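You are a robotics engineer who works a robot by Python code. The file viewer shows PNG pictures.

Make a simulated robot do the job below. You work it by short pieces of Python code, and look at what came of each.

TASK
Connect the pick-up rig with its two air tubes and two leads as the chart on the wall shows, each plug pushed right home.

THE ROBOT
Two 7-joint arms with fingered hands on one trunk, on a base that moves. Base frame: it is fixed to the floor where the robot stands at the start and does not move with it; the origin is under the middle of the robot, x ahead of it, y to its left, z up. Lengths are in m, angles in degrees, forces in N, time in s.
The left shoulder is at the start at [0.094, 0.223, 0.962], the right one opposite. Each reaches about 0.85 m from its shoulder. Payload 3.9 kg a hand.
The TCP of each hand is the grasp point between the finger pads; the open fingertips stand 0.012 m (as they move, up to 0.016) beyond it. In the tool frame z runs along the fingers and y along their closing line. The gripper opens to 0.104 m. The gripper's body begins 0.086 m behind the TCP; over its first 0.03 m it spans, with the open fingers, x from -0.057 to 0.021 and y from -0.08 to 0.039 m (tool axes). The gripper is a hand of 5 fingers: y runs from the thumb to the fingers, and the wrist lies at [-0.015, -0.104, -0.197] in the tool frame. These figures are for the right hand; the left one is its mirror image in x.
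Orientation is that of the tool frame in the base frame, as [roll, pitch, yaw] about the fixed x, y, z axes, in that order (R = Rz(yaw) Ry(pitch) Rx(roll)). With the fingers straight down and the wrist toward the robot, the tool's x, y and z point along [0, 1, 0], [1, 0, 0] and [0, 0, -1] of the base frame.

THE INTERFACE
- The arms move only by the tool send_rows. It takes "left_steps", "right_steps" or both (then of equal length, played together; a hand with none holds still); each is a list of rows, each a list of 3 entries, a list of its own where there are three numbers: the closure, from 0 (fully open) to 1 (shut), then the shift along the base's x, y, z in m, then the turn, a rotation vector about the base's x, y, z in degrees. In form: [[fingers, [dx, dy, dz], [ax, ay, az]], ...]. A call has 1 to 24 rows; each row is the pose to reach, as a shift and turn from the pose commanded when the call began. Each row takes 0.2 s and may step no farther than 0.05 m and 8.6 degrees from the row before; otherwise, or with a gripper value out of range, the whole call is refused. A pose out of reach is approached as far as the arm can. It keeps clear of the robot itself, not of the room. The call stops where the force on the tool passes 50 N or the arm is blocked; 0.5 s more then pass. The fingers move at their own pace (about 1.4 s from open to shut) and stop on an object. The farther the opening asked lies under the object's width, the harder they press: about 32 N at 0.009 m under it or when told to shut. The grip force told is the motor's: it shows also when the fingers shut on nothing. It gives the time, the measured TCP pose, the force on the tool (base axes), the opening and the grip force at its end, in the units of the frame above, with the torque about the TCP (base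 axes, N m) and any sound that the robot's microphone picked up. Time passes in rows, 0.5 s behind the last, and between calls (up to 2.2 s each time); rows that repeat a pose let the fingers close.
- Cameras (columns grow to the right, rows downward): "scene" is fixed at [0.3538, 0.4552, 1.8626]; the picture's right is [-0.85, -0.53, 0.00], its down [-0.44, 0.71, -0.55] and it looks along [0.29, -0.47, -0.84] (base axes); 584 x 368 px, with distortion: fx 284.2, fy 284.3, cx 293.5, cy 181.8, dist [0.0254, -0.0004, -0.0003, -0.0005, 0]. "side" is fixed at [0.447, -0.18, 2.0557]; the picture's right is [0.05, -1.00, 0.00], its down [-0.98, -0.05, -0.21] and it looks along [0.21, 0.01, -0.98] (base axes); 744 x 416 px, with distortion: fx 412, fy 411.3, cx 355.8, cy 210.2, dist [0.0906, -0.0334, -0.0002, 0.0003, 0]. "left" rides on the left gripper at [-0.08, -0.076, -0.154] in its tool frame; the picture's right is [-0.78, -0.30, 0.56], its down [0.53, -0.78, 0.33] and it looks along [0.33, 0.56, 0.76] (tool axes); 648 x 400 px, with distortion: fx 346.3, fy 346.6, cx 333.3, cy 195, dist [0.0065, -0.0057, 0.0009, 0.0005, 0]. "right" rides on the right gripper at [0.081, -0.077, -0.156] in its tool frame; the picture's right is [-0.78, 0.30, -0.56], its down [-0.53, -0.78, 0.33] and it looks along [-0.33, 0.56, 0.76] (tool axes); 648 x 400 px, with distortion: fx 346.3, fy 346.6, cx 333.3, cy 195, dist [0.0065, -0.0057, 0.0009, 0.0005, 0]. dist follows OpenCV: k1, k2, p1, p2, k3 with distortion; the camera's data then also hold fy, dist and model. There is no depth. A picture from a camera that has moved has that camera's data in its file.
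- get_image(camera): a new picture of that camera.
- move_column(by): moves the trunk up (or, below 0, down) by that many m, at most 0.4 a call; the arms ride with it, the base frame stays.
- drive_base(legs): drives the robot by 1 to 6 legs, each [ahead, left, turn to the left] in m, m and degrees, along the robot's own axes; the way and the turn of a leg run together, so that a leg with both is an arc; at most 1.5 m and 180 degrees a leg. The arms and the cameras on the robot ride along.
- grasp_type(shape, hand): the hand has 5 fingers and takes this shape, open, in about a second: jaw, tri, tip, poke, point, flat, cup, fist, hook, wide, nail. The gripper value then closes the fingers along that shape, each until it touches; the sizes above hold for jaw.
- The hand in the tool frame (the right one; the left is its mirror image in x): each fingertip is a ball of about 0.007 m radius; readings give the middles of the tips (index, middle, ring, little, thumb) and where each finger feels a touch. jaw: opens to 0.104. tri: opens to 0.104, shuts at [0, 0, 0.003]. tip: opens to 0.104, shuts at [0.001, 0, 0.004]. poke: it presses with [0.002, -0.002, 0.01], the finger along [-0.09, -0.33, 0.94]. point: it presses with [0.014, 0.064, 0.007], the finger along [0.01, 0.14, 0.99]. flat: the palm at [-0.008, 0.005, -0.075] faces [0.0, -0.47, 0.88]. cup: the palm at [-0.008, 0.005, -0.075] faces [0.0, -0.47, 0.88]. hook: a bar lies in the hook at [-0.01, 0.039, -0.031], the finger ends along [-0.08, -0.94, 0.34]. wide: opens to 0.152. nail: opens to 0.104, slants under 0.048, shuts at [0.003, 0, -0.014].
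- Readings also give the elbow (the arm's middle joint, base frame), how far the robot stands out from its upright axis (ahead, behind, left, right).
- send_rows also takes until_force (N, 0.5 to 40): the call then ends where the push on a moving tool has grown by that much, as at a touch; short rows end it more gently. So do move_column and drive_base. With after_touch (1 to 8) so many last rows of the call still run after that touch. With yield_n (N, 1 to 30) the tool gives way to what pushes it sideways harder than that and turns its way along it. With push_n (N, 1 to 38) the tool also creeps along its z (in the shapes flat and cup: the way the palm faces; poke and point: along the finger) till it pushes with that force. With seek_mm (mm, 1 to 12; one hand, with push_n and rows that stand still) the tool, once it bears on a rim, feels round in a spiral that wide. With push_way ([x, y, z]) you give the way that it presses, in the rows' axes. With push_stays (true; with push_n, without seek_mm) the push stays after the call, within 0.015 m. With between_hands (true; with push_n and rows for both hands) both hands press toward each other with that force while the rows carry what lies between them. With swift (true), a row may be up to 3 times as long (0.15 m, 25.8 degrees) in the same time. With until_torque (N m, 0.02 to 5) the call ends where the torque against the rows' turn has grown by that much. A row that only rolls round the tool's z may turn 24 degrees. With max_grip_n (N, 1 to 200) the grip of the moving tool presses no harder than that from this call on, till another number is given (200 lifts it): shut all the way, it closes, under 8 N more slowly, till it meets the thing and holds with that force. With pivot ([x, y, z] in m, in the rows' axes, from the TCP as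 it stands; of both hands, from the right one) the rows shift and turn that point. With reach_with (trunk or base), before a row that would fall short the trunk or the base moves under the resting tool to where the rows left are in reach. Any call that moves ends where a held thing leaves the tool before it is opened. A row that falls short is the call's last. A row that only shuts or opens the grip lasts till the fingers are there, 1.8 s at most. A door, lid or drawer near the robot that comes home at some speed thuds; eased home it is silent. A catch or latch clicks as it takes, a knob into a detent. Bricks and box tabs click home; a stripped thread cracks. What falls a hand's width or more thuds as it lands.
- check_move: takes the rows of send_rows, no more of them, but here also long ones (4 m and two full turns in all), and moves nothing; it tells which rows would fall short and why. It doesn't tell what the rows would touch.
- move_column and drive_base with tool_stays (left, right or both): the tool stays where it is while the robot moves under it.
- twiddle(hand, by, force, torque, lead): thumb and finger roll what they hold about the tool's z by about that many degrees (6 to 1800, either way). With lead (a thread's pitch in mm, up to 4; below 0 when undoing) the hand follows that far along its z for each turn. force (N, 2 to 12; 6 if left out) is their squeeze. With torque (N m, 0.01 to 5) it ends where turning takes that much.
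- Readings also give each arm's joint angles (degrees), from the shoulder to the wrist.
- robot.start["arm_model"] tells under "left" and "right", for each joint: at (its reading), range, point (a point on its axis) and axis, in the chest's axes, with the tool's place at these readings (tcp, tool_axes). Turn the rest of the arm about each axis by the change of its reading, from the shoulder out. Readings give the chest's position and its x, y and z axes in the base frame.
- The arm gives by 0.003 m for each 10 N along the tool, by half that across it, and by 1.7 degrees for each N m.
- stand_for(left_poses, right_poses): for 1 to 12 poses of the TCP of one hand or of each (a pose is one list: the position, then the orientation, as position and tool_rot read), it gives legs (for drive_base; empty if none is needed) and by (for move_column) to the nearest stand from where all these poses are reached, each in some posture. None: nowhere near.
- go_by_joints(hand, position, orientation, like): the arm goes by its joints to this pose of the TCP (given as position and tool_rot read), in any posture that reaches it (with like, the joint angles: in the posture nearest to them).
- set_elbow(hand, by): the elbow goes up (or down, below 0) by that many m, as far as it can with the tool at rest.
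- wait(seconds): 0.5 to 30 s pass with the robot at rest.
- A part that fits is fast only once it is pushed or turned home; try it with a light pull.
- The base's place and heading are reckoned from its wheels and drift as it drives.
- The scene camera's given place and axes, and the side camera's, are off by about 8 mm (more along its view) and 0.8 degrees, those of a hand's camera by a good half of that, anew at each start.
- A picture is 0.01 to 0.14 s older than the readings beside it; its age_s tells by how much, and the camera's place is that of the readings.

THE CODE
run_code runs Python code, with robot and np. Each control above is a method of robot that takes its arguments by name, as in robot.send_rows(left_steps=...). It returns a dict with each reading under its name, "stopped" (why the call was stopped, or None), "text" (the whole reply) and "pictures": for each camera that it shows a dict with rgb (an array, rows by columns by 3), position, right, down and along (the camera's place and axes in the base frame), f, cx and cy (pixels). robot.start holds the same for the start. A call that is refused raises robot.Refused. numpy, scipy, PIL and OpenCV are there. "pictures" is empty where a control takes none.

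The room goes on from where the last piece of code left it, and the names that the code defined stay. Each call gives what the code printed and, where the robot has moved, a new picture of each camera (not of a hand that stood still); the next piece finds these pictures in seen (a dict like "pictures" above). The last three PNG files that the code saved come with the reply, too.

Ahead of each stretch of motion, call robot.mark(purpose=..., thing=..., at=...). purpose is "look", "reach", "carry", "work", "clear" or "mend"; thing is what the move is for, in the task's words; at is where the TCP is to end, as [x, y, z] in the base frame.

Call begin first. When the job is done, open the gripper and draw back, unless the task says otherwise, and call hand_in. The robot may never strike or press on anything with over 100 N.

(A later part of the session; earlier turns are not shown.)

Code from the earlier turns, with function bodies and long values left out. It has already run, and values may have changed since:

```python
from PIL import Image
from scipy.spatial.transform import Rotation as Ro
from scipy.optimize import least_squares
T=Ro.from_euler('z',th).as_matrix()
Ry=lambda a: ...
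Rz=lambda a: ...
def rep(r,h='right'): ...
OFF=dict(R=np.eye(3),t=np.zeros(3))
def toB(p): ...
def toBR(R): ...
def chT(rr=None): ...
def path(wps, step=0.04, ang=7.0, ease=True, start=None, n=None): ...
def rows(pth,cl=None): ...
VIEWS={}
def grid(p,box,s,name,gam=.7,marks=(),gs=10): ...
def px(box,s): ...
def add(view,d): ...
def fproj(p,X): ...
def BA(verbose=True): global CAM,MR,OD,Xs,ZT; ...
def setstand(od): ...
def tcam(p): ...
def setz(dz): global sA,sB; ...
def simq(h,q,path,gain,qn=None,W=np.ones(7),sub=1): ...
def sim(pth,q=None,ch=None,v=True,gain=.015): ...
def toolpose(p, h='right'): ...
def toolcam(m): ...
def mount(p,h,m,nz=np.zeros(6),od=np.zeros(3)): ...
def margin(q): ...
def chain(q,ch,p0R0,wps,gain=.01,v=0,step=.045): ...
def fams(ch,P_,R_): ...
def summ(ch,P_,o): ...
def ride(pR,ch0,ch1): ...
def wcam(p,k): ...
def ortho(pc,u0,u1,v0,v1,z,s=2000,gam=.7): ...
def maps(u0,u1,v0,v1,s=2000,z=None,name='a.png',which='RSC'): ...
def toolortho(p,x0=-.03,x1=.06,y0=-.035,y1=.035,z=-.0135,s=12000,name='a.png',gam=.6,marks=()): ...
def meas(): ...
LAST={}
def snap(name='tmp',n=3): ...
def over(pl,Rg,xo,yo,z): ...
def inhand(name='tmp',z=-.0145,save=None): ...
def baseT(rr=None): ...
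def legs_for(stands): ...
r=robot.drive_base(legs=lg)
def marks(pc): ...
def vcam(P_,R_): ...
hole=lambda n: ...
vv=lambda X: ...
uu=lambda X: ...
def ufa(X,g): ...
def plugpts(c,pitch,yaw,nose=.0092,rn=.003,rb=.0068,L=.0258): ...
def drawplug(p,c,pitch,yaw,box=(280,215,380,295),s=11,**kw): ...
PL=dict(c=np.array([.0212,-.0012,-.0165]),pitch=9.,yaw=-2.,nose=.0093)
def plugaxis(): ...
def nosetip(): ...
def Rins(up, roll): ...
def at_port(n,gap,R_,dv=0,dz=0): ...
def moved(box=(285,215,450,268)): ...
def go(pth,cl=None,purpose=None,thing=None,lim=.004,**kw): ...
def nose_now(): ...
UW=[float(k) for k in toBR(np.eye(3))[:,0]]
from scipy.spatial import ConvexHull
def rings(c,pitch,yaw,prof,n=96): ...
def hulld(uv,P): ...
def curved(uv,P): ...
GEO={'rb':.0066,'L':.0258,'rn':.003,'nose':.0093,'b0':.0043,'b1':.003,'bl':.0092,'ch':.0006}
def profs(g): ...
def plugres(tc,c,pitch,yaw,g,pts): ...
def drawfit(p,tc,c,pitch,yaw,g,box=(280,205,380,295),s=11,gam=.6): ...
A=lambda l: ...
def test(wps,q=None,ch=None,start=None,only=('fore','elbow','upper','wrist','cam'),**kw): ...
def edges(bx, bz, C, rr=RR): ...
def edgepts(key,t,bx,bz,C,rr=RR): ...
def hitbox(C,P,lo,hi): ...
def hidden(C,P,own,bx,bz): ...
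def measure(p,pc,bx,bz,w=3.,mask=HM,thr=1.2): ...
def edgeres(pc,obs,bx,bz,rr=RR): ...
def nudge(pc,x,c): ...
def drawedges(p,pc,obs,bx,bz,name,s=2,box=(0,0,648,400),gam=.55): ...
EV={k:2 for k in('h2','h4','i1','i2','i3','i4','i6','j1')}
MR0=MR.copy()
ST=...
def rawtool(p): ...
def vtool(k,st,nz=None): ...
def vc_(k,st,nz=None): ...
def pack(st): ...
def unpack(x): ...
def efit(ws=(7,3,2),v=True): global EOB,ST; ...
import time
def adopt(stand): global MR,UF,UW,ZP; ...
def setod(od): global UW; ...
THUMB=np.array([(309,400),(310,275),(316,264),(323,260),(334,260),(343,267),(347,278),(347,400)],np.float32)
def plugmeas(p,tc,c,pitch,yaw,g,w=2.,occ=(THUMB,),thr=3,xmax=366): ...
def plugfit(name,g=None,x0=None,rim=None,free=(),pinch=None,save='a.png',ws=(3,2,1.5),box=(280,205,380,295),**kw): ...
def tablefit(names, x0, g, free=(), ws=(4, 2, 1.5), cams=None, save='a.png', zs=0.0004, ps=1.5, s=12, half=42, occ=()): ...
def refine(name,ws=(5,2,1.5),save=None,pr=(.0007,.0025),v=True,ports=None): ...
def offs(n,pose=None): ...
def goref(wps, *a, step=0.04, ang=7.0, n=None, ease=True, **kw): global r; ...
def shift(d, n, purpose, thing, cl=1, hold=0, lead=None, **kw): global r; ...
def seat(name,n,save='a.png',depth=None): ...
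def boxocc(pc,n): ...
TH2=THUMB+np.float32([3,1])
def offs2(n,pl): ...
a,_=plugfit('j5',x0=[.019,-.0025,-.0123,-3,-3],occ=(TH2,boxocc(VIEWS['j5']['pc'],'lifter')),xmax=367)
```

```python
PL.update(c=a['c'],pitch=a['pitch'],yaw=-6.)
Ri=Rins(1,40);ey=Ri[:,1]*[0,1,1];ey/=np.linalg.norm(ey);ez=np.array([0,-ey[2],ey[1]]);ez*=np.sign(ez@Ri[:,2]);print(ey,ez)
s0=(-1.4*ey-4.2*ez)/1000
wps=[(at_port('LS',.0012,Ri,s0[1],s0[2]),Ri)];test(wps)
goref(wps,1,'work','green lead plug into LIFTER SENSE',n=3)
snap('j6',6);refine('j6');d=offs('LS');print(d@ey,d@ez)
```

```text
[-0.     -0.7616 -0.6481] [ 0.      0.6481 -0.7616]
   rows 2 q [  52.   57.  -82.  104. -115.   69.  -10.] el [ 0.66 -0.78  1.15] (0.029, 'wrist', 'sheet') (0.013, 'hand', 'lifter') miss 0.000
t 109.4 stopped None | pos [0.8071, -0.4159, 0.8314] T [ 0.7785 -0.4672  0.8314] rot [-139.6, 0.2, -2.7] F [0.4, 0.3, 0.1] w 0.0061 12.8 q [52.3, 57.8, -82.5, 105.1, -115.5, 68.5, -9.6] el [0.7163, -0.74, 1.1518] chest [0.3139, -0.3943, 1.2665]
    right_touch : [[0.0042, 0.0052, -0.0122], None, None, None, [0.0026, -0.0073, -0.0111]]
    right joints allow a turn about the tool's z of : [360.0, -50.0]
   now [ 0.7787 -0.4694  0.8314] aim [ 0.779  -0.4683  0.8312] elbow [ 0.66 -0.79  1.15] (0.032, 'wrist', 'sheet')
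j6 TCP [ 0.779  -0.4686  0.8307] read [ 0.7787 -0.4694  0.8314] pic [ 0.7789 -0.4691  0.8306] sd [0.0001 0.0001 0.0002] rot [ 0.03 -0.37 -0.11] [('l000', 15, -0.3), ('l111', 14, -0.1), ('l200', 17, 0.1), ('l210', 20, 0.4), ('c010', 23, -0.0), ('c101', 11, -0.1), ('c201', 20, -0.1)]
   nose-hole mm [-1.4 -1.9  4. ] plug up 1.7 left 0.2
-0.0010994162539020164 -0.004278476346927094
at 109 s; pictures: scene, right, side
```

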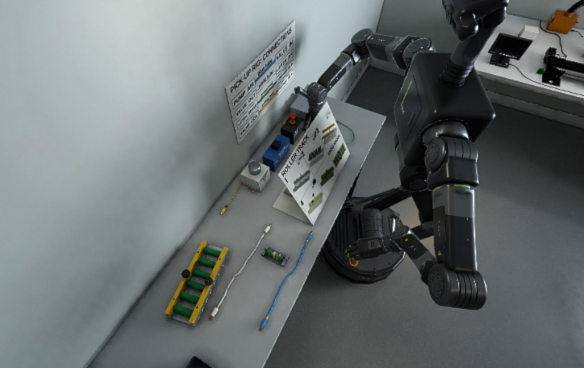

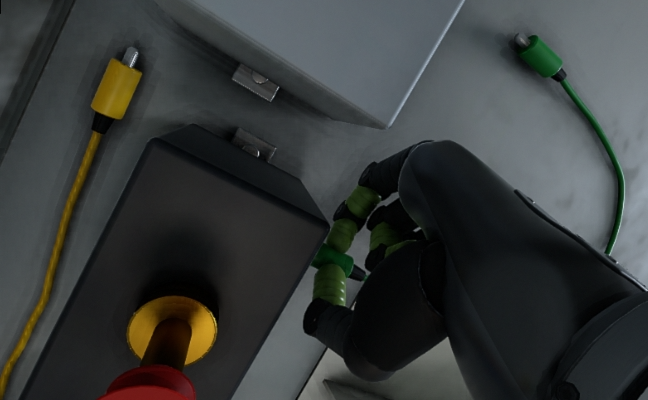

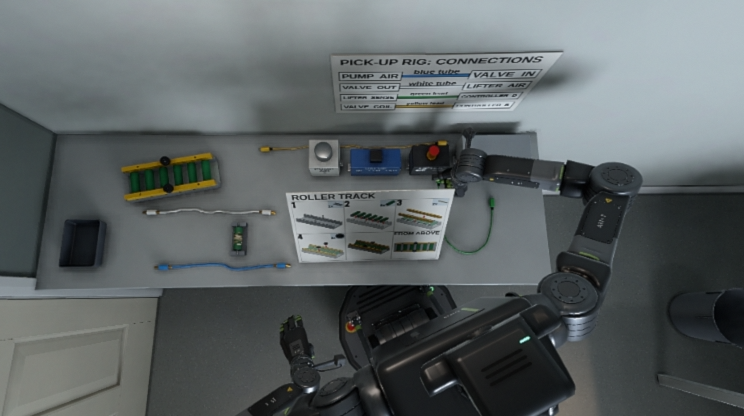

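```python
def slide(pts,thing,push=2.,purpose='work',cl=1,**kw):
    # pts: shifts (table frame, m) from the commanded pose, one a row, under a light push along +u
    global r
    M=T@OFF['R'].T;robot.mark(purpose=purpose,thing=thing,at=[float(k) for k in (np.array(r['right_position'])+M@pts[-1]).round(4)])
    r=robot.send_rows(right_steps=[[float(cl),[float(k) for k in M@x],[0,0,0]] for x in pts],push_n=push,push_way=UW,**kw);rep(r);print('   F table',(M.T@r['right_force']).round(1),[x for x in r['text'].split('\n') if not x.startswith(('left','right','trunk','robot','stands','chest','time'))])
def state(name,n,box,g=None,save='a.png',**kw):
    snap(name,8);refine(name);a,_=plugfit(name,g=g,occ=(TH2,boxocc(VIEWS[name]['pc'],box)),xmax=367,save=save,**kw);d=offs2(n,a);return a,d
pts=[np.array([.001,0,0])]*3+[np.array([.001,0,0])+ez*z for z in np.linspace(0,.0058,11)[1:]]
slide(pts,'green lead plug into LIFTER SENSE')
a,d=state('j7','LS','lifter');print(d@ey,d@ez)
```

```text
t 112.3 stopped None | pos [0.8105, -0.4113, 0.8265] T [ 0.7822 -0.4628  0.8265] rot [-139.8, 0.2, -2.7] F [-2.2, -0.3, 2.4] w 0.0053 13.1 q [52.3, 56.7, -82.5, 103.5, -115.6, 68.5, -9.9] el [0.7163, -0.7328, 1.1491] chest [0.3132, -0.3943, 1.2665]
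    right_touch : [[0.0049, 0.0048, -0.0112], None, None, None, [0.0032, -0.0078, -0.0099]]
    right joints allow a turn about the tool's z of : [360.0, -50.0]
   F table [-2.2 -0.2  2.4] []
j7 TCP [ 0.7821 -0.4655  0.8269] read [ 0.7824 -0.465   0.8265] pic [ 0.7811 -0.4654  0.8269] sd [0.0002 0.0001 0.0003] rot [ 0.06 -0.41 -0.16] [('l000', 16, -0.4), ('l111', 15, -0.0), ('l200', 14, 0.1), ('l210', 20, 0.5), ('c010', 23, -0.0), ('c101', 11, -0.1), ('c201', 20, -0.0)]
j7 c [ 0.0181 -0.0022 -0.0064] pitch -22.3(2.3) yaw -1.3 {} at pinch [ 0.0044 -0.0019 -0.012 ] felt [ 0.0044 -0.0018 -0.0123] tip [ 0.0262 -0.0024 -0.003 ] rms 0.97
   nose-hole mm [ 0.8  6.1 -7.8] pinch [-21.9   2.4  -1.3] plug up -15.8 left 9.4
0.0004231592637863641 0.009944771867220375
at 112 s; pictures: scene, right, side, a.png
```

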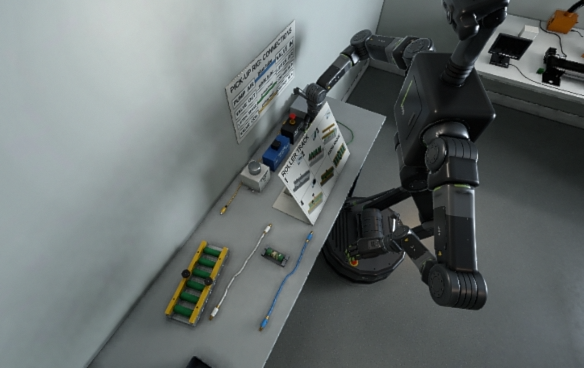

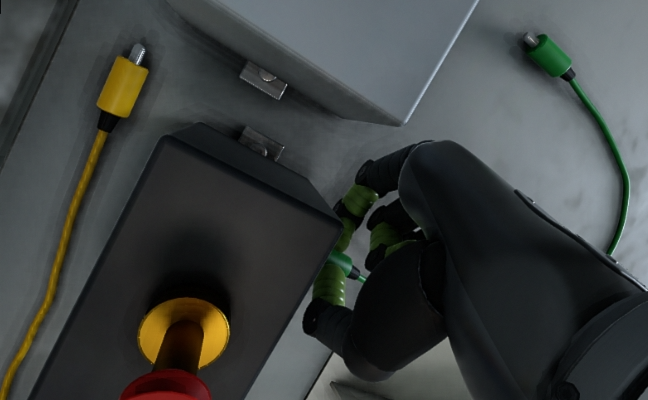

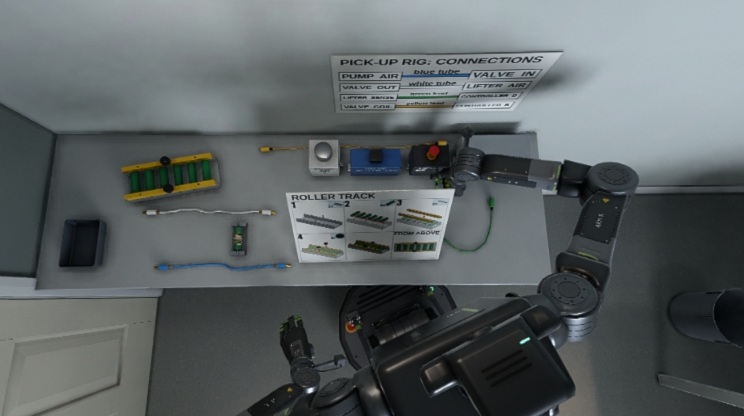

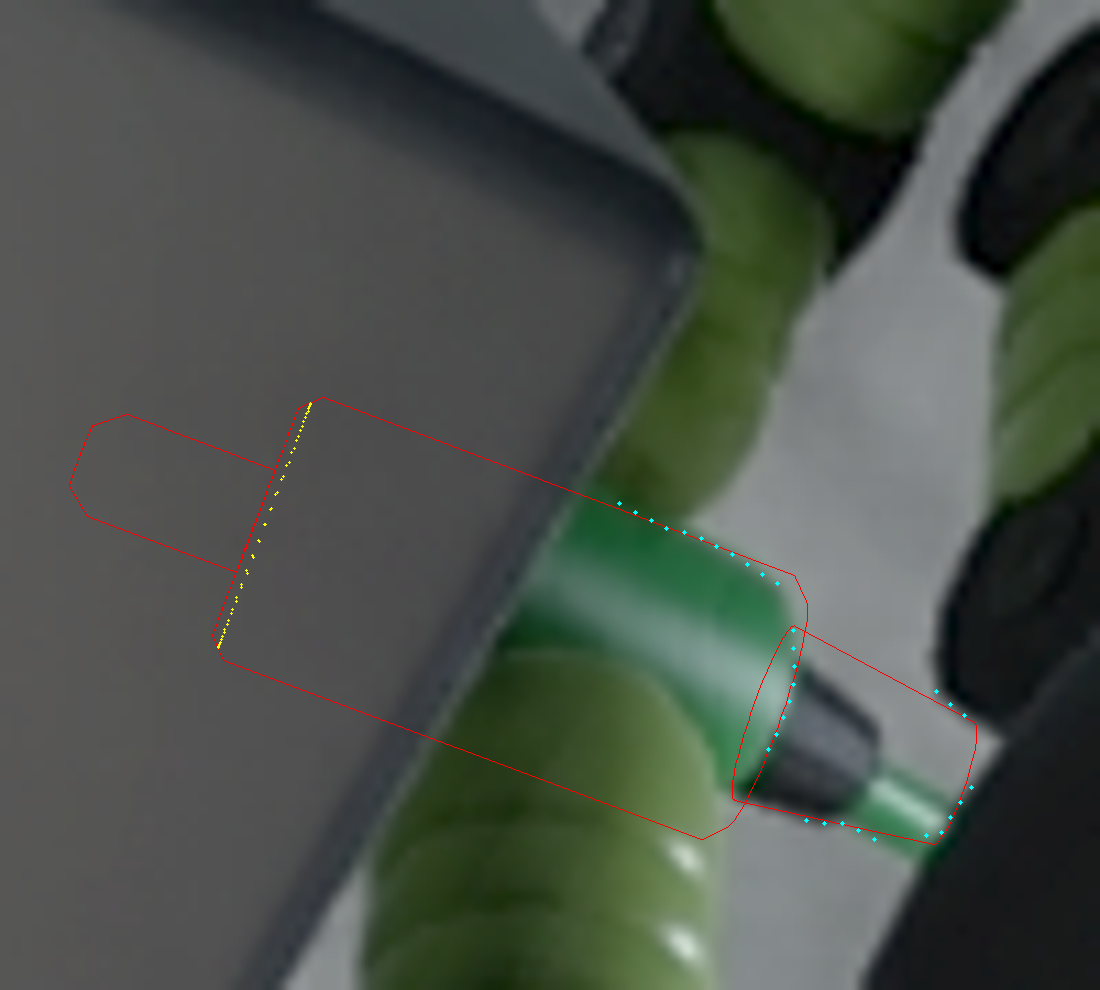

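```python
occ=(TH2,boxocc(VIEWS['j7']['pc'],'lifter'))
for x0 in([.0205,-.004,-.017,15,-7],[.020,-.0045,-.019,22,-9]):
    a,_=plugfit('j7',x0=x0,occ=occ,xmax=362);d=offs2('LS',a);print(d@ey,d@ez)
print(r['right_fingertips'],r['right_ft_torque'])
```

```text
j7 c [ 0.0194 -0.0043 -0.0157] pitch 10.8(0.9) yaw -9.5 {} at pinch [ 0.0044 -0.0017 -0.0128] felt [ 0.0044 -0.0018 -0.0123] tip [ 0.0279 -0.0057 -0.0173] rms 0.39
   nose-hole mm [ 1.6 -0.8  5.2] pinch [-22.6   1.9  -1.2] plug up 14.6 left -6.2
-0.002758739698917245 -0.00444383569929097
j7 c [ 0.0026 -0.0006 -0.0102] pitch 41.8(6.0) yaw -32.5 {} at pinch [ 0.0044 -0.0017 -0.0121] felt [ 0.0044 -0.0018 -0.0123] tip [ 0.0081 -0.0041 -0.016 ] rms 0.39
   nose-hole mm [-18.1   1.1   3.1] pinch [-23.2   2.7  -3.3] plug up 50.3 left -17.8
-0.0028239720360226437 -0.0016743741946872379
[[0.006, 0.0088, -0.0131], [-0.0087, -0.003, -0.0574], [-0.0255, -0.0051, -0.0643], [-0.0371, -0.0051, -0.07], [0.0034, -0.013, -0.0151]] [-0.01, -0.1, -0.01]
at 112 s; pictures: a.png
```

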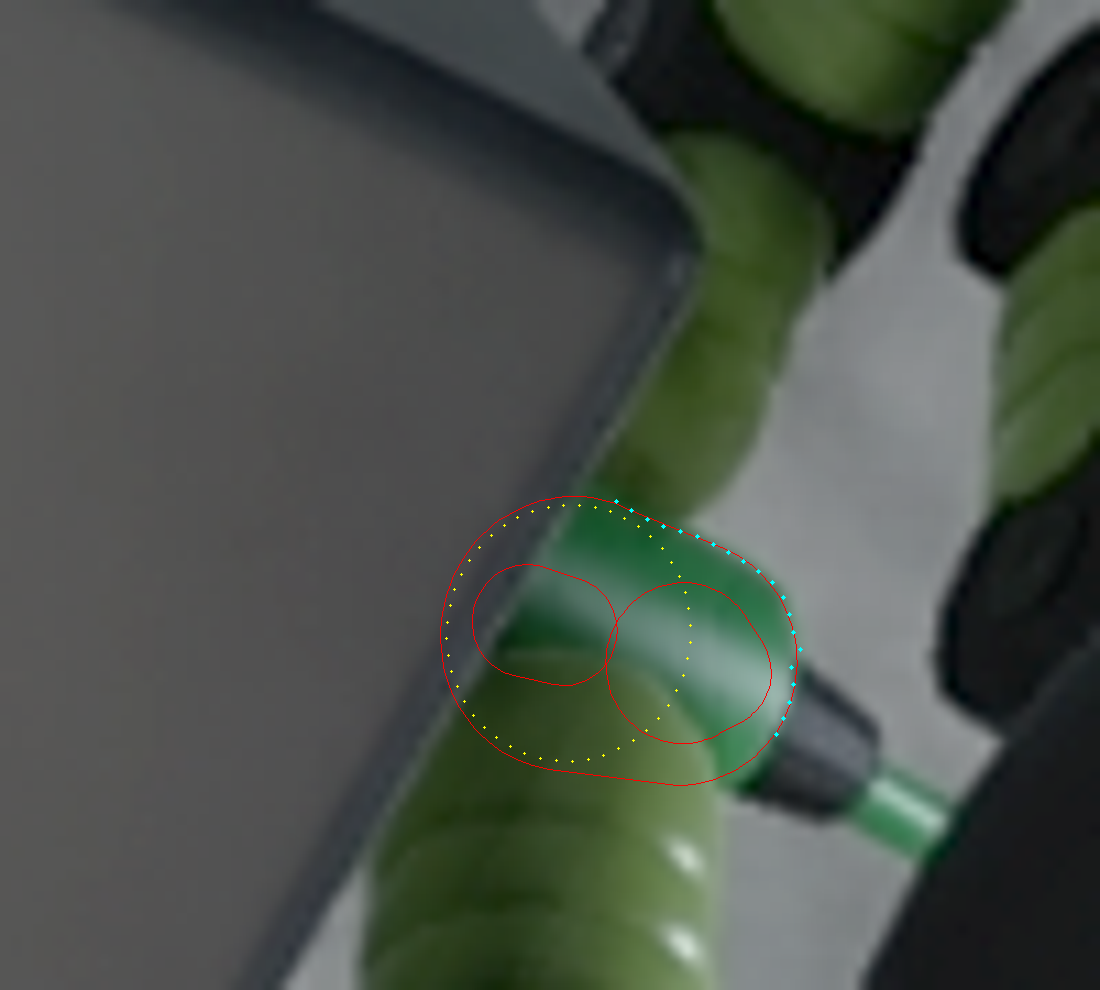

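```python
a,_=plugfit('j7',x0=[.0205,-.004,-.017,15,-7],occ=occ,xmax=362);PL.update(a)
def square(n_,thing,push=2.5,extra=(0,0,0),hold=3,frac=1.,purpose='work',**kw):
    # turn the hand about the nose tip till the plug points along +u
    global r
    P_,R_=LAST['ref'];ax=R_@plugaxis();k=np.cross(ax,[1,0,0]);rv=k/np.linalg.norm(k)*np.arccos(ax[0])*frac;tip=R_@nosetip();M=T@OFF['R'].T;rw=[]
    for t in list(np.arange(1,n_+1)/n_)+[1]*hold:
        Q=Ro.from_rotvec(rv*t).as_matrix();rw.append([1.,[float(x) for x in M@(tip-Q@tip+np.array(extra)*min(1,2*t))],[float(x) for x in np.degrees(M@rv*t)]])
    Pe=P_+tip-Q@tip+extra;test([(Pe,Q@R_)]);robot.mark(purpose=purpose,thing=thing,at=[float(x) for x in toB(Pe).round(4)])
    r=robot.send_rows(right_steps=rw,**(dict(push_n=push,push_way=UW) if push else {}),**kw);rep(r);print('   F table',(M.T@r['right_force']).round(1),[x for x in r['text'].split('\n') if not x.startswith(('left','right','trunk','robot','stands','chest','time'))])
square(6,'green lead plug into LIFTER SENSE',push=3,extra=(0,0,.0005))
a,d=state('j8','LS','lifter')
```

```text
j7 c [ 0.0194 -0.0043 -0.0157] pitch 10.8(0.9) yaw -9.5 {} at pinch [ 0.0044 -0.0017 -0.0128] felt [ 0.0044 -0.0018 -0.0123] tip [ 0.0279 -0.0057 -0.0173] rms 0.39
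   rows 4 q [ 55.  54. -81.  92. -97.  77. -29.] el [ 0.68 -0.76  1.15] (0.016, 'cam', 'wall') (0.004, 'hand', 'lifter') miss 0.000
t 114.3 stopped None | pos [0.8051, -0.4145, 0.8342] T [ 0.7766 -0.4656  0.8342] rot [-140.7, 14.6, 2.6] F [-3.8, 1.6, 1.9] w 0.0053 12.8 q [55.0, 53.8, -80.5, 92.6, -97.0, 76.4, -28.0] el [0.7295, -0.717, 1.1505] chest [0.3132, -0.3941, 1.2665]
    left_mean force : [-0.03, -0.05, 0.06]
    right_mean force : [-4.02, 0.23, 1.21]
    right_touch : [[0.0041, 0.0051, -0.0113], None, None, None, [0.0042, -0.0085, -0.0096]]
    right joints allow a turn about the tool's z of : [360.0, -240.0]
   F table [-3.7  1.8  1.9] []
j8 TCP [ 0.7774 -0.4679  0.8356] read [ 0.7768 -0.4679  0.8342] pic [ 0.7766 -0.4676  0.834 ] sd [0.0001 0.0001 0.0004] rot [-0.04 -0.47  0.15] [('l000', 13, 0.1), ('l110', 26, 0.3), ('l200', 12, 0.3), ('l211', 16, -0.3), ('c010', 18, -0.3), ('c101', 11, -0.1), ('c201', 17, -0.4)]
j8 c [ 0.0195 -0.0044 -0.0152] pitch 11.4(1.4) yaw -9.8 {} at pinch [ 0.0046 -0.0018 -0.0121] felt [ 0.0046 -0.0018 -0.0121] tip [ 0.028  -0.0058 -0.017 ] rms 0.22
   nose-hole mm [1.1 0.1 6.4] pinch [-24.2   0.4   6. ] plug up 0.9 left -0.6
at 114 s; pictures: scene, right, side, a.png
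```

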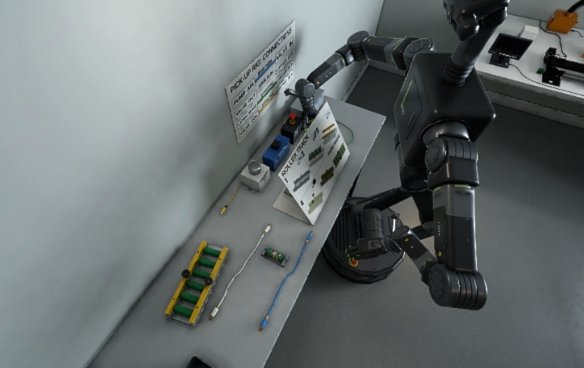

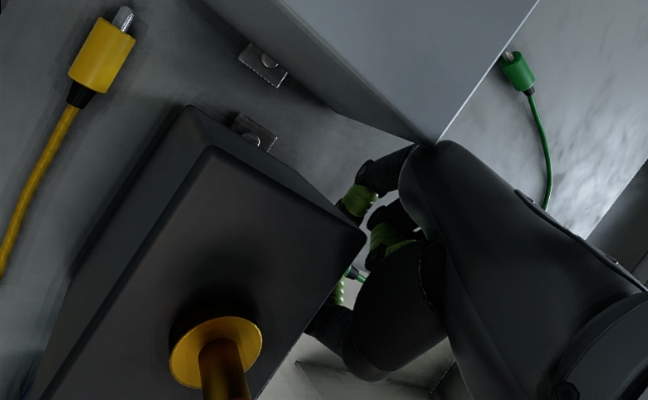

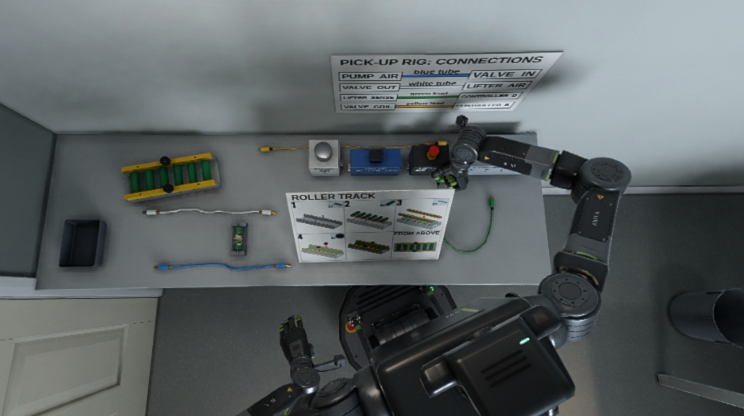

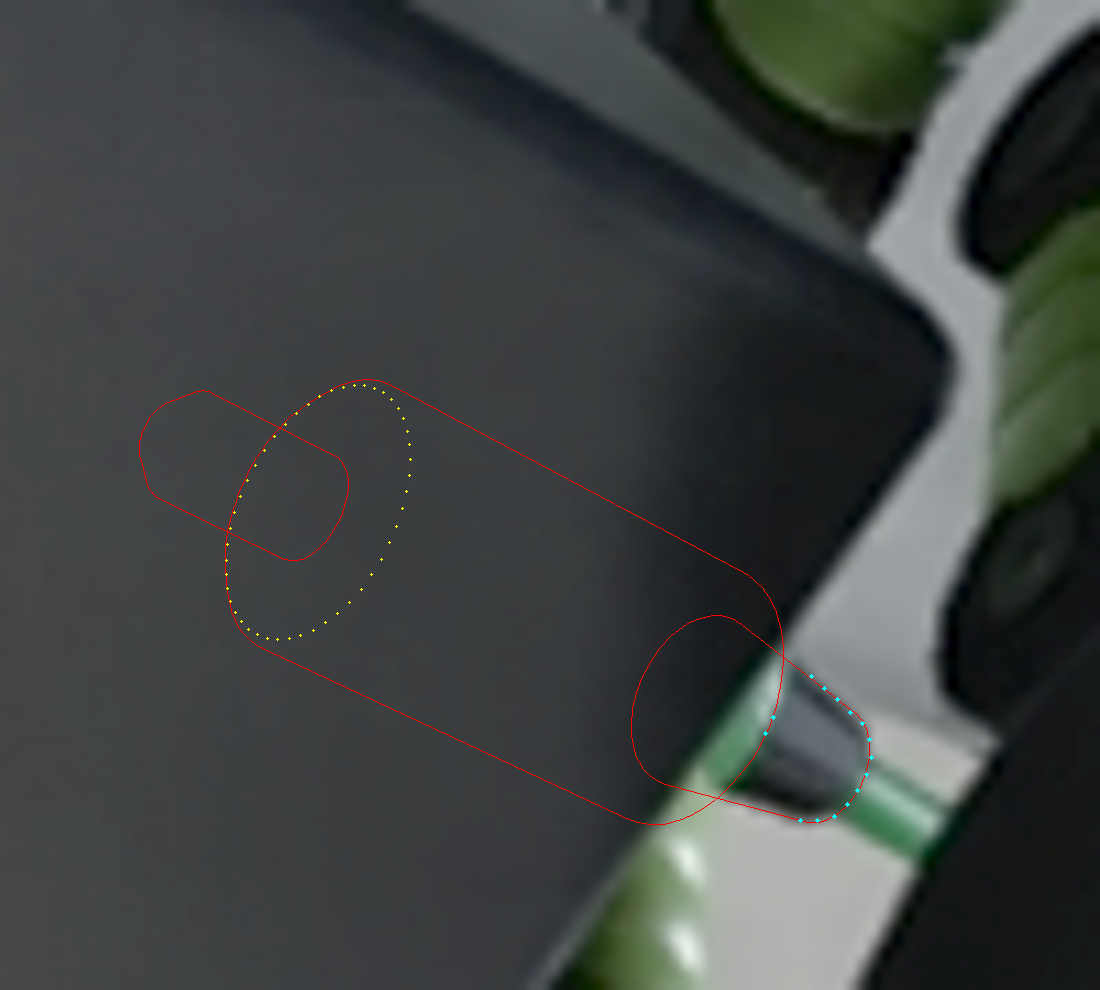

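```python
for k in('j2','j3','j5','j6','j7','j8'):EV[k]=2
for k in('i2','i4'):EV.pop(k)
t0=time.time();efit(ws=(2.5,1.5));print(time.time()-t0)
for k,x0 in(('i1',[.0229,-.0018,-.0186,7,-1]),('i2',[.0229,-.0018,-.0186,7,-1]),('i3',[.021,-.004,-.016,2,-7]),('i4',[.02,-.001,-.012,-5,2])):
    refine(k,v=False);a_,_=plugfit(k,x0=x0,occ=(THUMB,boxocc(VIEWS[k]['pc'],'lifter')),xmax=364,save={'i1':'a.png','i3':'b.png','i4':'c.png'}.get(k));offs2('LS',a_)
```

```text
m [-0.0001  0.0003  0.0001  0.0017  0.      0.0009] [0.0005 0.0004 0.0007 0.0009 0.0018 0.0023]
bx {'pump': [0.8073, 0.8939, -0.1728, -0.083], 'valve': [0.8073, 0.8649, -0.3574, -0.2083], 'lifter': [0.8073, 0.8758, -0.5017, -0.3929], 'ctrl': [0.8073, 0.9058, -0.7378, -0.5419]} bz [0.7997 0.8841] [0.0007 0.0006] rr 0.0025 zp 0.8391 0.0007
{'LA': -0.4193, 'LS': -0.4749, 'A': -0.5693, 'B': -0.6165, 'Cc': -0.6639, 'D': -0.7111} {2: array([ 0.    , -0.0022,  0.0024])}
h2 [ 0.0131  0.0001  0.0003 -0.0003  0.0337  0.0029] [('p100', 7, 0.9), ('p111', 13, -0.0), ('p210', 20, 0.1), ('v000', 12, 0.1), ('v011', 13, -0.0), ('v100', 36, -0.6), ('v111', 22, -0.5), ('v201', 17, 0.3), ('v210', 20, 0.7), ('l000', 13, 0.0), ('l011', 14, -0.2), ('l100', 22, -1.0), ('l111', 11, -0.1), ('l201', 20, -0.2), ('l210', 20, 0.6), ('c011', 23, -0.2), ('c111', 30, 0.0), ('c201', 7, 1.0)] {}
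h4 [ 0.     -0.0003 -0.0001  0.0005 -0.0001 -0.0003] [('l000', 14, 0.1), ('l100', 26, 0.2), ('l111', 7, -0.1), ('l201', 18, -0.0), ('l210', 18, -0.1), ('c001', 5, 0.0), ('c010', 21, -0.5), ('c100', 47, -0.1), ('c200', 18, 0.0), ('c211', 19, 0.5)] {'LS': [-0.5, -0.2], 'LA': [-0.2, -0.1], 'A': [-0.3, -0.3], 'B': [-0.1, -0.2], 'Cc': [-0.1, -0.2], 'D': [-0.1, -0.2]}
i1 [-0.0007 -0.0007 -0.0002 -0.0005  0.0054  0.0009] [('l001', 15, 0.1), ('l111', 20, 0.0), ('c010', 10, 0.1), ('c101', 12, 0.1), ('c201', 20, 0.1)] {}
i3 [-0.0003  0.0001 -0.0002  0.0007 -0.0036  0.0001] [('l001', 13, -0.1), ('l110', 26, 0.2), ('l210', 20, 0.0), ('l211', 14, -0.1), ('c010', 6, 0.2), ('c101', 15, 0.1), ('c201', 20, 0.3)] {}
i6 [-0.0004  0.0003 -0.0001 -0.0007  0.009  -0.0013] [('l001', 13, -0.0), ('c010', 8, 0.1), ('c101', 8, 0.0), ('c201', 18, 0.2)] {}
j1 [ 0.0005 -0.0002 -0.     -0.0005  0.0056  0.0016] [('v100', 12, 0.0), ('l000', 9, 0.1), ('l100', 26, -0.1), ('l201', 18, 0.2), ('l210', 14, -0.0), ('c011', 14, -0.0), ('c100', 17, 0.0), ('c201', 20, 0.0)] {'LS': [0.1, -0.0], 'A': [-0.1, -0.1], 'LA': [0.2, 0.0]}
j2 [-0.0002  0.0004  0.0002 -0.0001  0.0003 -0.0019] [('l000', 15, -0.1), ('l101', 6, 0.1), ('l111', 10, 0.0), ('l200', 20, -0.1), ('l210', 20, -0.1), ('c010', 22, -0.3), ('c101', 11, -0.1), ('c201', 20, -0.0)] {}
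j3 [ 0.0001  0.0002 -0.0008 -0.      0.0006 -0.0018] [('l000', 15, -0.1), ('l111', 11, -0.0), ('l200', 17, -0.1), ('l210', 20, -0.0), ('c010', 23, -0.2), ('c101', 12, -0.1), ('c201', 20, -0.1)] {}
j5 [ 0.0008  0.0003  0.0002 -0.0002  0.0002 -0.0022] [('l000', 15, -0.1), ('l101', 5, 0.1), ('l111', 10, 0.0), ('l200', 19, -0.1), ('l210', 20, -0.1), ('c010', 23, -0.2), ('c101', 12, -0.1), ('c201', 20, -0.0)] {}
j6 [-0.0001  0.0003 -0.      0.0006 -0.0041 -0.0002] [('l000', 15, -0.2), ('l111', 14, -0.1), ('l200', 17, -0.0), ('l210', 18, 0.5), ('c010', 23, -0.2), ('c101', 12, -0.1), ('c201', 20, -0.1)] {}
j7 [ 0.0005 -0.0004  0.0001  0.0006 -0.0006  0.0005] [('l000', 15, -0.1), ('l111', 16, -0.0), ('l200', 14, 0.1), ('l210', 11, 0.4), ('c010', 23, -0.1), ('c101', 11, -0.0), ('c201', 20, -0.1)] {}
j8 [ 0.0005 -0.0005  0.0006  0.0001 -0.0097  0.0026] [('l000', 13, 0.1), ('l110', 26, 0.3), ('l200', 12, 0.1), ('l211', 16, -0.3), ('c010', 16, -0.5), ('c101', 14, -0.2), ('c201', 17, -0.3)] {}
99.31607007980347
i1 c [ 0.0222 -0.0014 -0.0182] pitch 8.2(0.9) yaw -1.2 {} at pinch [ 0.0054 -0.0011 -0.0157] felt [ 0.0054 -0.0012 -0.0144] tip [ 0.031  -0.0016 -0.0194] rms 0.63
   nose-hole mm [-8.4  0.1  1. ] pinch [-36.4   0.    0.2] plug up 1.6 left 0.1
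i2 c [ 0.0214 -0.0019 -0.0172] pitch 7.7(1.0) yaw -3.1 {} at pinch [ 0.0047 -0.001  -0.015 ] felt [ 0.0047 -0.0011 -0.0145] tip [ 0.0301 -0.0024 -0.0184] rms 0.31
   nose-hole mm [-0.1 -0.6 -3.1] pinch [-27.3  -1.6  -4.1] plug up 2.2 left 2.0
i3 c [ 0.0206 -0.0017 -0.0159] pitch 2.2(1.1) yaw -2.7 {} at pinch [ 0.0034 -0.0009 -0.0152] felt [ 0.0034 -0.001  -0.0136] tip [ 0.0294 -0.0021 -0.0162] rms 0.51
   nose-hole mm [ 0.7  1.2 -2.4] pinch [-25.6  -0.5  -1.1] plug up -2.9 left 3.8
i4 c [ 0.0193 -0.0012 -0.0118] pitch -4.2(2.1) yaw 0.9 {} at pinch [ 0.0041 -0.0015 -0.0129] felt [ 0.0041 -0.0015 -0.0128] tip [ 0.0281 -0.0011 -0.0112] rms 0.65
   nose-hole mm [ -0.    2.7 -12.7] pinch [-24.8   1.5  -8.5] plug up -9.8 left 2.8
at 114 s; pictures: a.png, b.png, c.png
```

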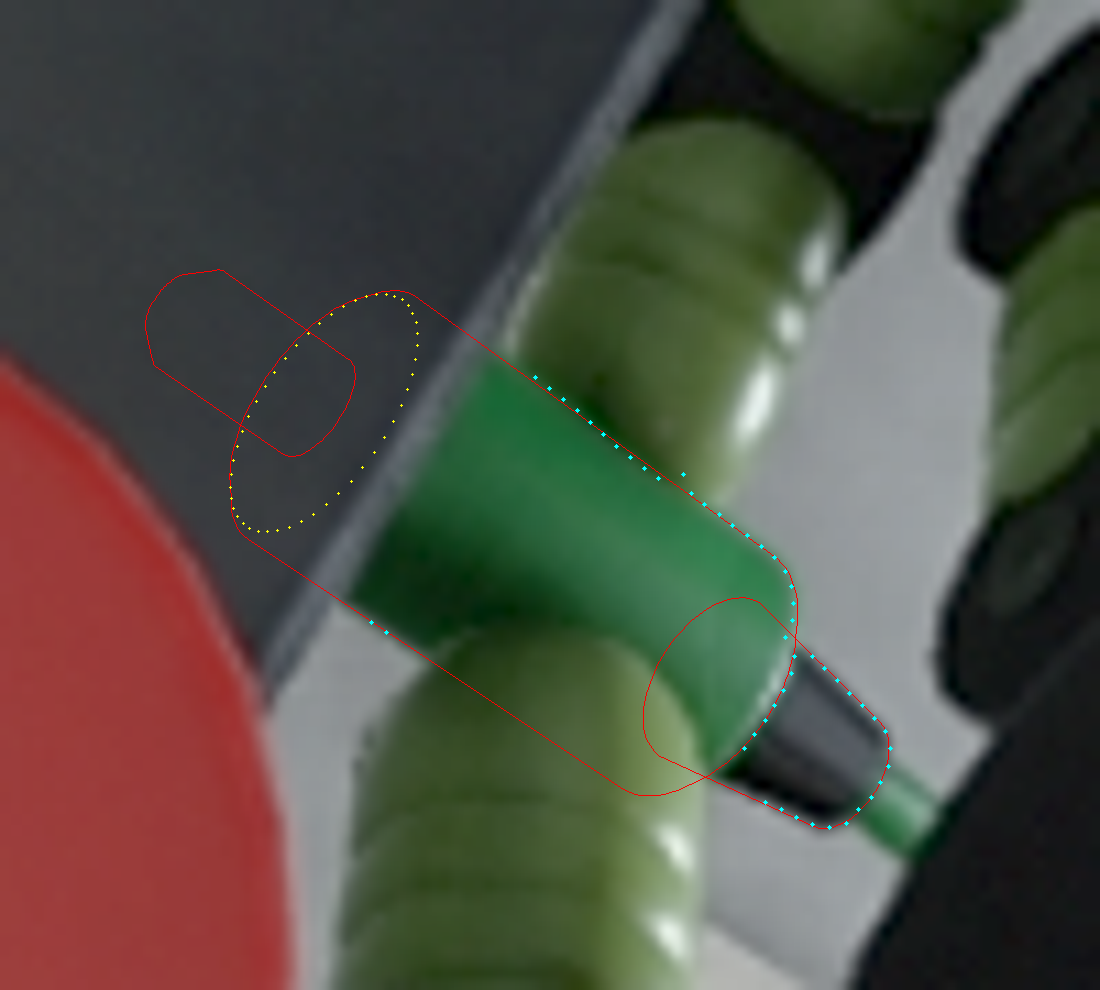

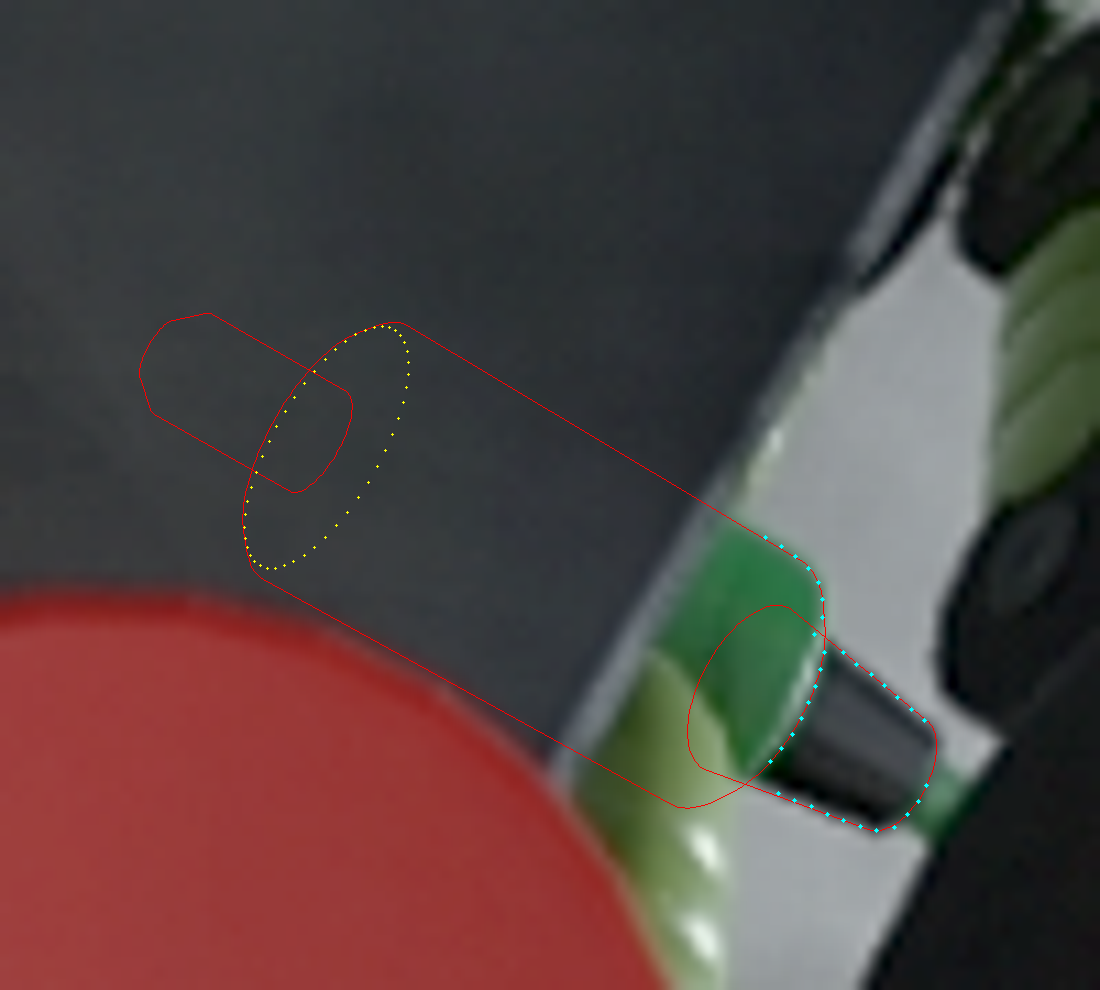

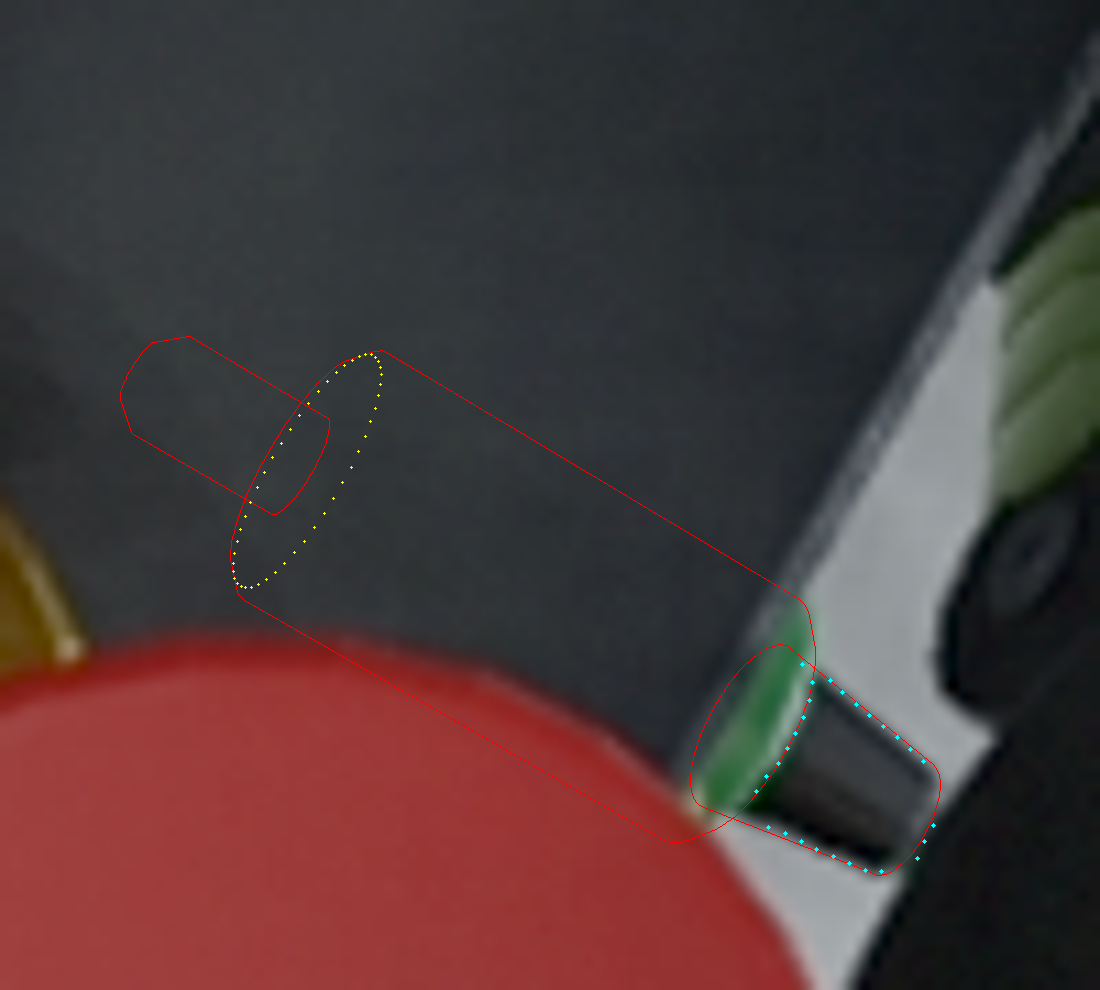

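```python
print('MR',MR,'new',MR0+ST['m'])
def plugfree(name,x0,**kw):
    # no pinch prior: depth from the apparent size alone
    p=VIEWS[name];tc=toolcam(MR);g=dict(GEO);x=np.r_[x0[:3],x0[3]/1000,x0[4]/1000]
    for w in(3,2,1.5):
        pts=plugmeas(p,tc,x[:3],x[3]*1000,x[4]*1000,g,w,**kw);s_=least_squares(lambda x:plugres(tc,x[:3],x[3]*1000,x[4]*1000,g,pts)/.5,x,loss='cauchy',x_scale=.001);x=s_.x
    sd=np.sqrt(np.diag(np.linalg.inv(s_.jac.T@s_.jac)));a_=Rz(x[4]*1000)@Ry(x[3]*1000)@[1,0,0];pin=x[:3]+a_*(.004-x[0])/a_[0];rr_=p.get('r',{});tt=rr_.get('right_touch');tp,Rt=toolpose(p)
    print(name,'pitch %.1f yaw %.1f'%(x[3]*1000,x[4]*1000),'pinch',pin.round(4),'sd z %.4f'%sd[2],'touch mid',None if not tt or not tt[0] or not tt[4] else ((np.array(tt[0])+tt[4])/2).round(4),'world z',(tp+Rt@pin)[2].round(4),'rms %.2f'%np.sqrt(np.mean(s_.fun**2)))
    return drawfit(p,tc,x[:3],x[3]*1000,x[4]*1000,g)
ims=[]
for k,x0 in(('n8',[.021,0,-.0137,0,0]),('n9',[.021,0,-.0137,0,0]),('n10',[.0215,-.001,-.016,5,0]),('n12',[.022,-.001,-.017,7,0]),('h1',[.0229,-.0018,-.0186,7,-1]),('h4',[.0229,-.0018,-.0186,7,-1]),('i6',[.0194,-.0008,-.0122,-3,2]),('j1',[.0195,-.0013,-.0121,-4,1]),('j2',[.0195,-.0013,-.0121,-4,1])):
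    try:ims.append(plugfree(k,x0,xmax=362))
    except Exception as e:print(k,e)
Image.fromarray(ims[0]).save('a.png');Image.fromarray(ims[1]).save('b.png');Image.fromarray(ims[2]).save('c.png')
```

```text
MR [ 0.0003  0.0029 -0.0071  0.0056  0.0025 -0.0045] new [ 0.0003  0.0024 -0.0071  0.0041  0.0031 -0.0037]
n8 pitch 11.8 yaw -4.9 pinch [ 0.004  -0.0036 -0.0192] sd z 0.0011 touch mid None world z 0.8153 rms 0.80
n9 pitch -0.0 yaw 0.6 pinch [ 0.004  -0.0054 -0.025 ] sd z 0.0013 touch mid [ 0.0035 -0.003  -0.0112] world z 0.8178 rms 1.03
n10 pitch 4.1 yaw -2.9 pinch [ 0.004  -0.0012 -0.0168] sd z 0.0012 touch mid [ 0.0035 -0.0012 -0.0144] world z 0.8482 rms 0.57
n12 pitch 7.9 yaw -4.3 pinch [ 0.004  -0.0016 -0.0168] sd z 0.0010 touch mid [ 0.0046 -0.0009 -0.0138] world z 1.279 rms 0.51
h1 pitch 9.7 yaw -0.9 pinch [ 0.004  -0.0017 -0.0165] sd z 0.0010 touch mid [ 0.0047 -0.0009 -0.0136] world z 1.2775 rms 0.66
h4 pitch 7.3 yaw -0.9 pinch [ 0.004  -0.0016 -0.0165] sd z 0.0009 touch mid [ 0.005  -0.0016 -0.0138] world z 0.8982 rms 0.44
i6 pitch -2.7 yaw 2.4 pinch [ 0.004  -0.0012 -0.0126] sd z 0.0010 touch mid [ 0.003  -0.0014 -0.0119] world z 0.8342 rms 0.79
j1 pitch -4.5 yaw 1.2 pinch [ 0.004  -0.0016 -0.0131] sd z 0.0009 touch mid [ 0.0026 -0.0018 -0.0113] world z 0.8388 rms 0.55
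j2 pitch -4.0 yaw 0.4 pinch [ 0.004  -0.0013 -0.0128] sd z 0.0010 touch mid [ 0.0032 -0.0013 -0.0112] world z 0.8373 rms 0.63
at 114 s; pictures: a.png, b.png, c.png
```

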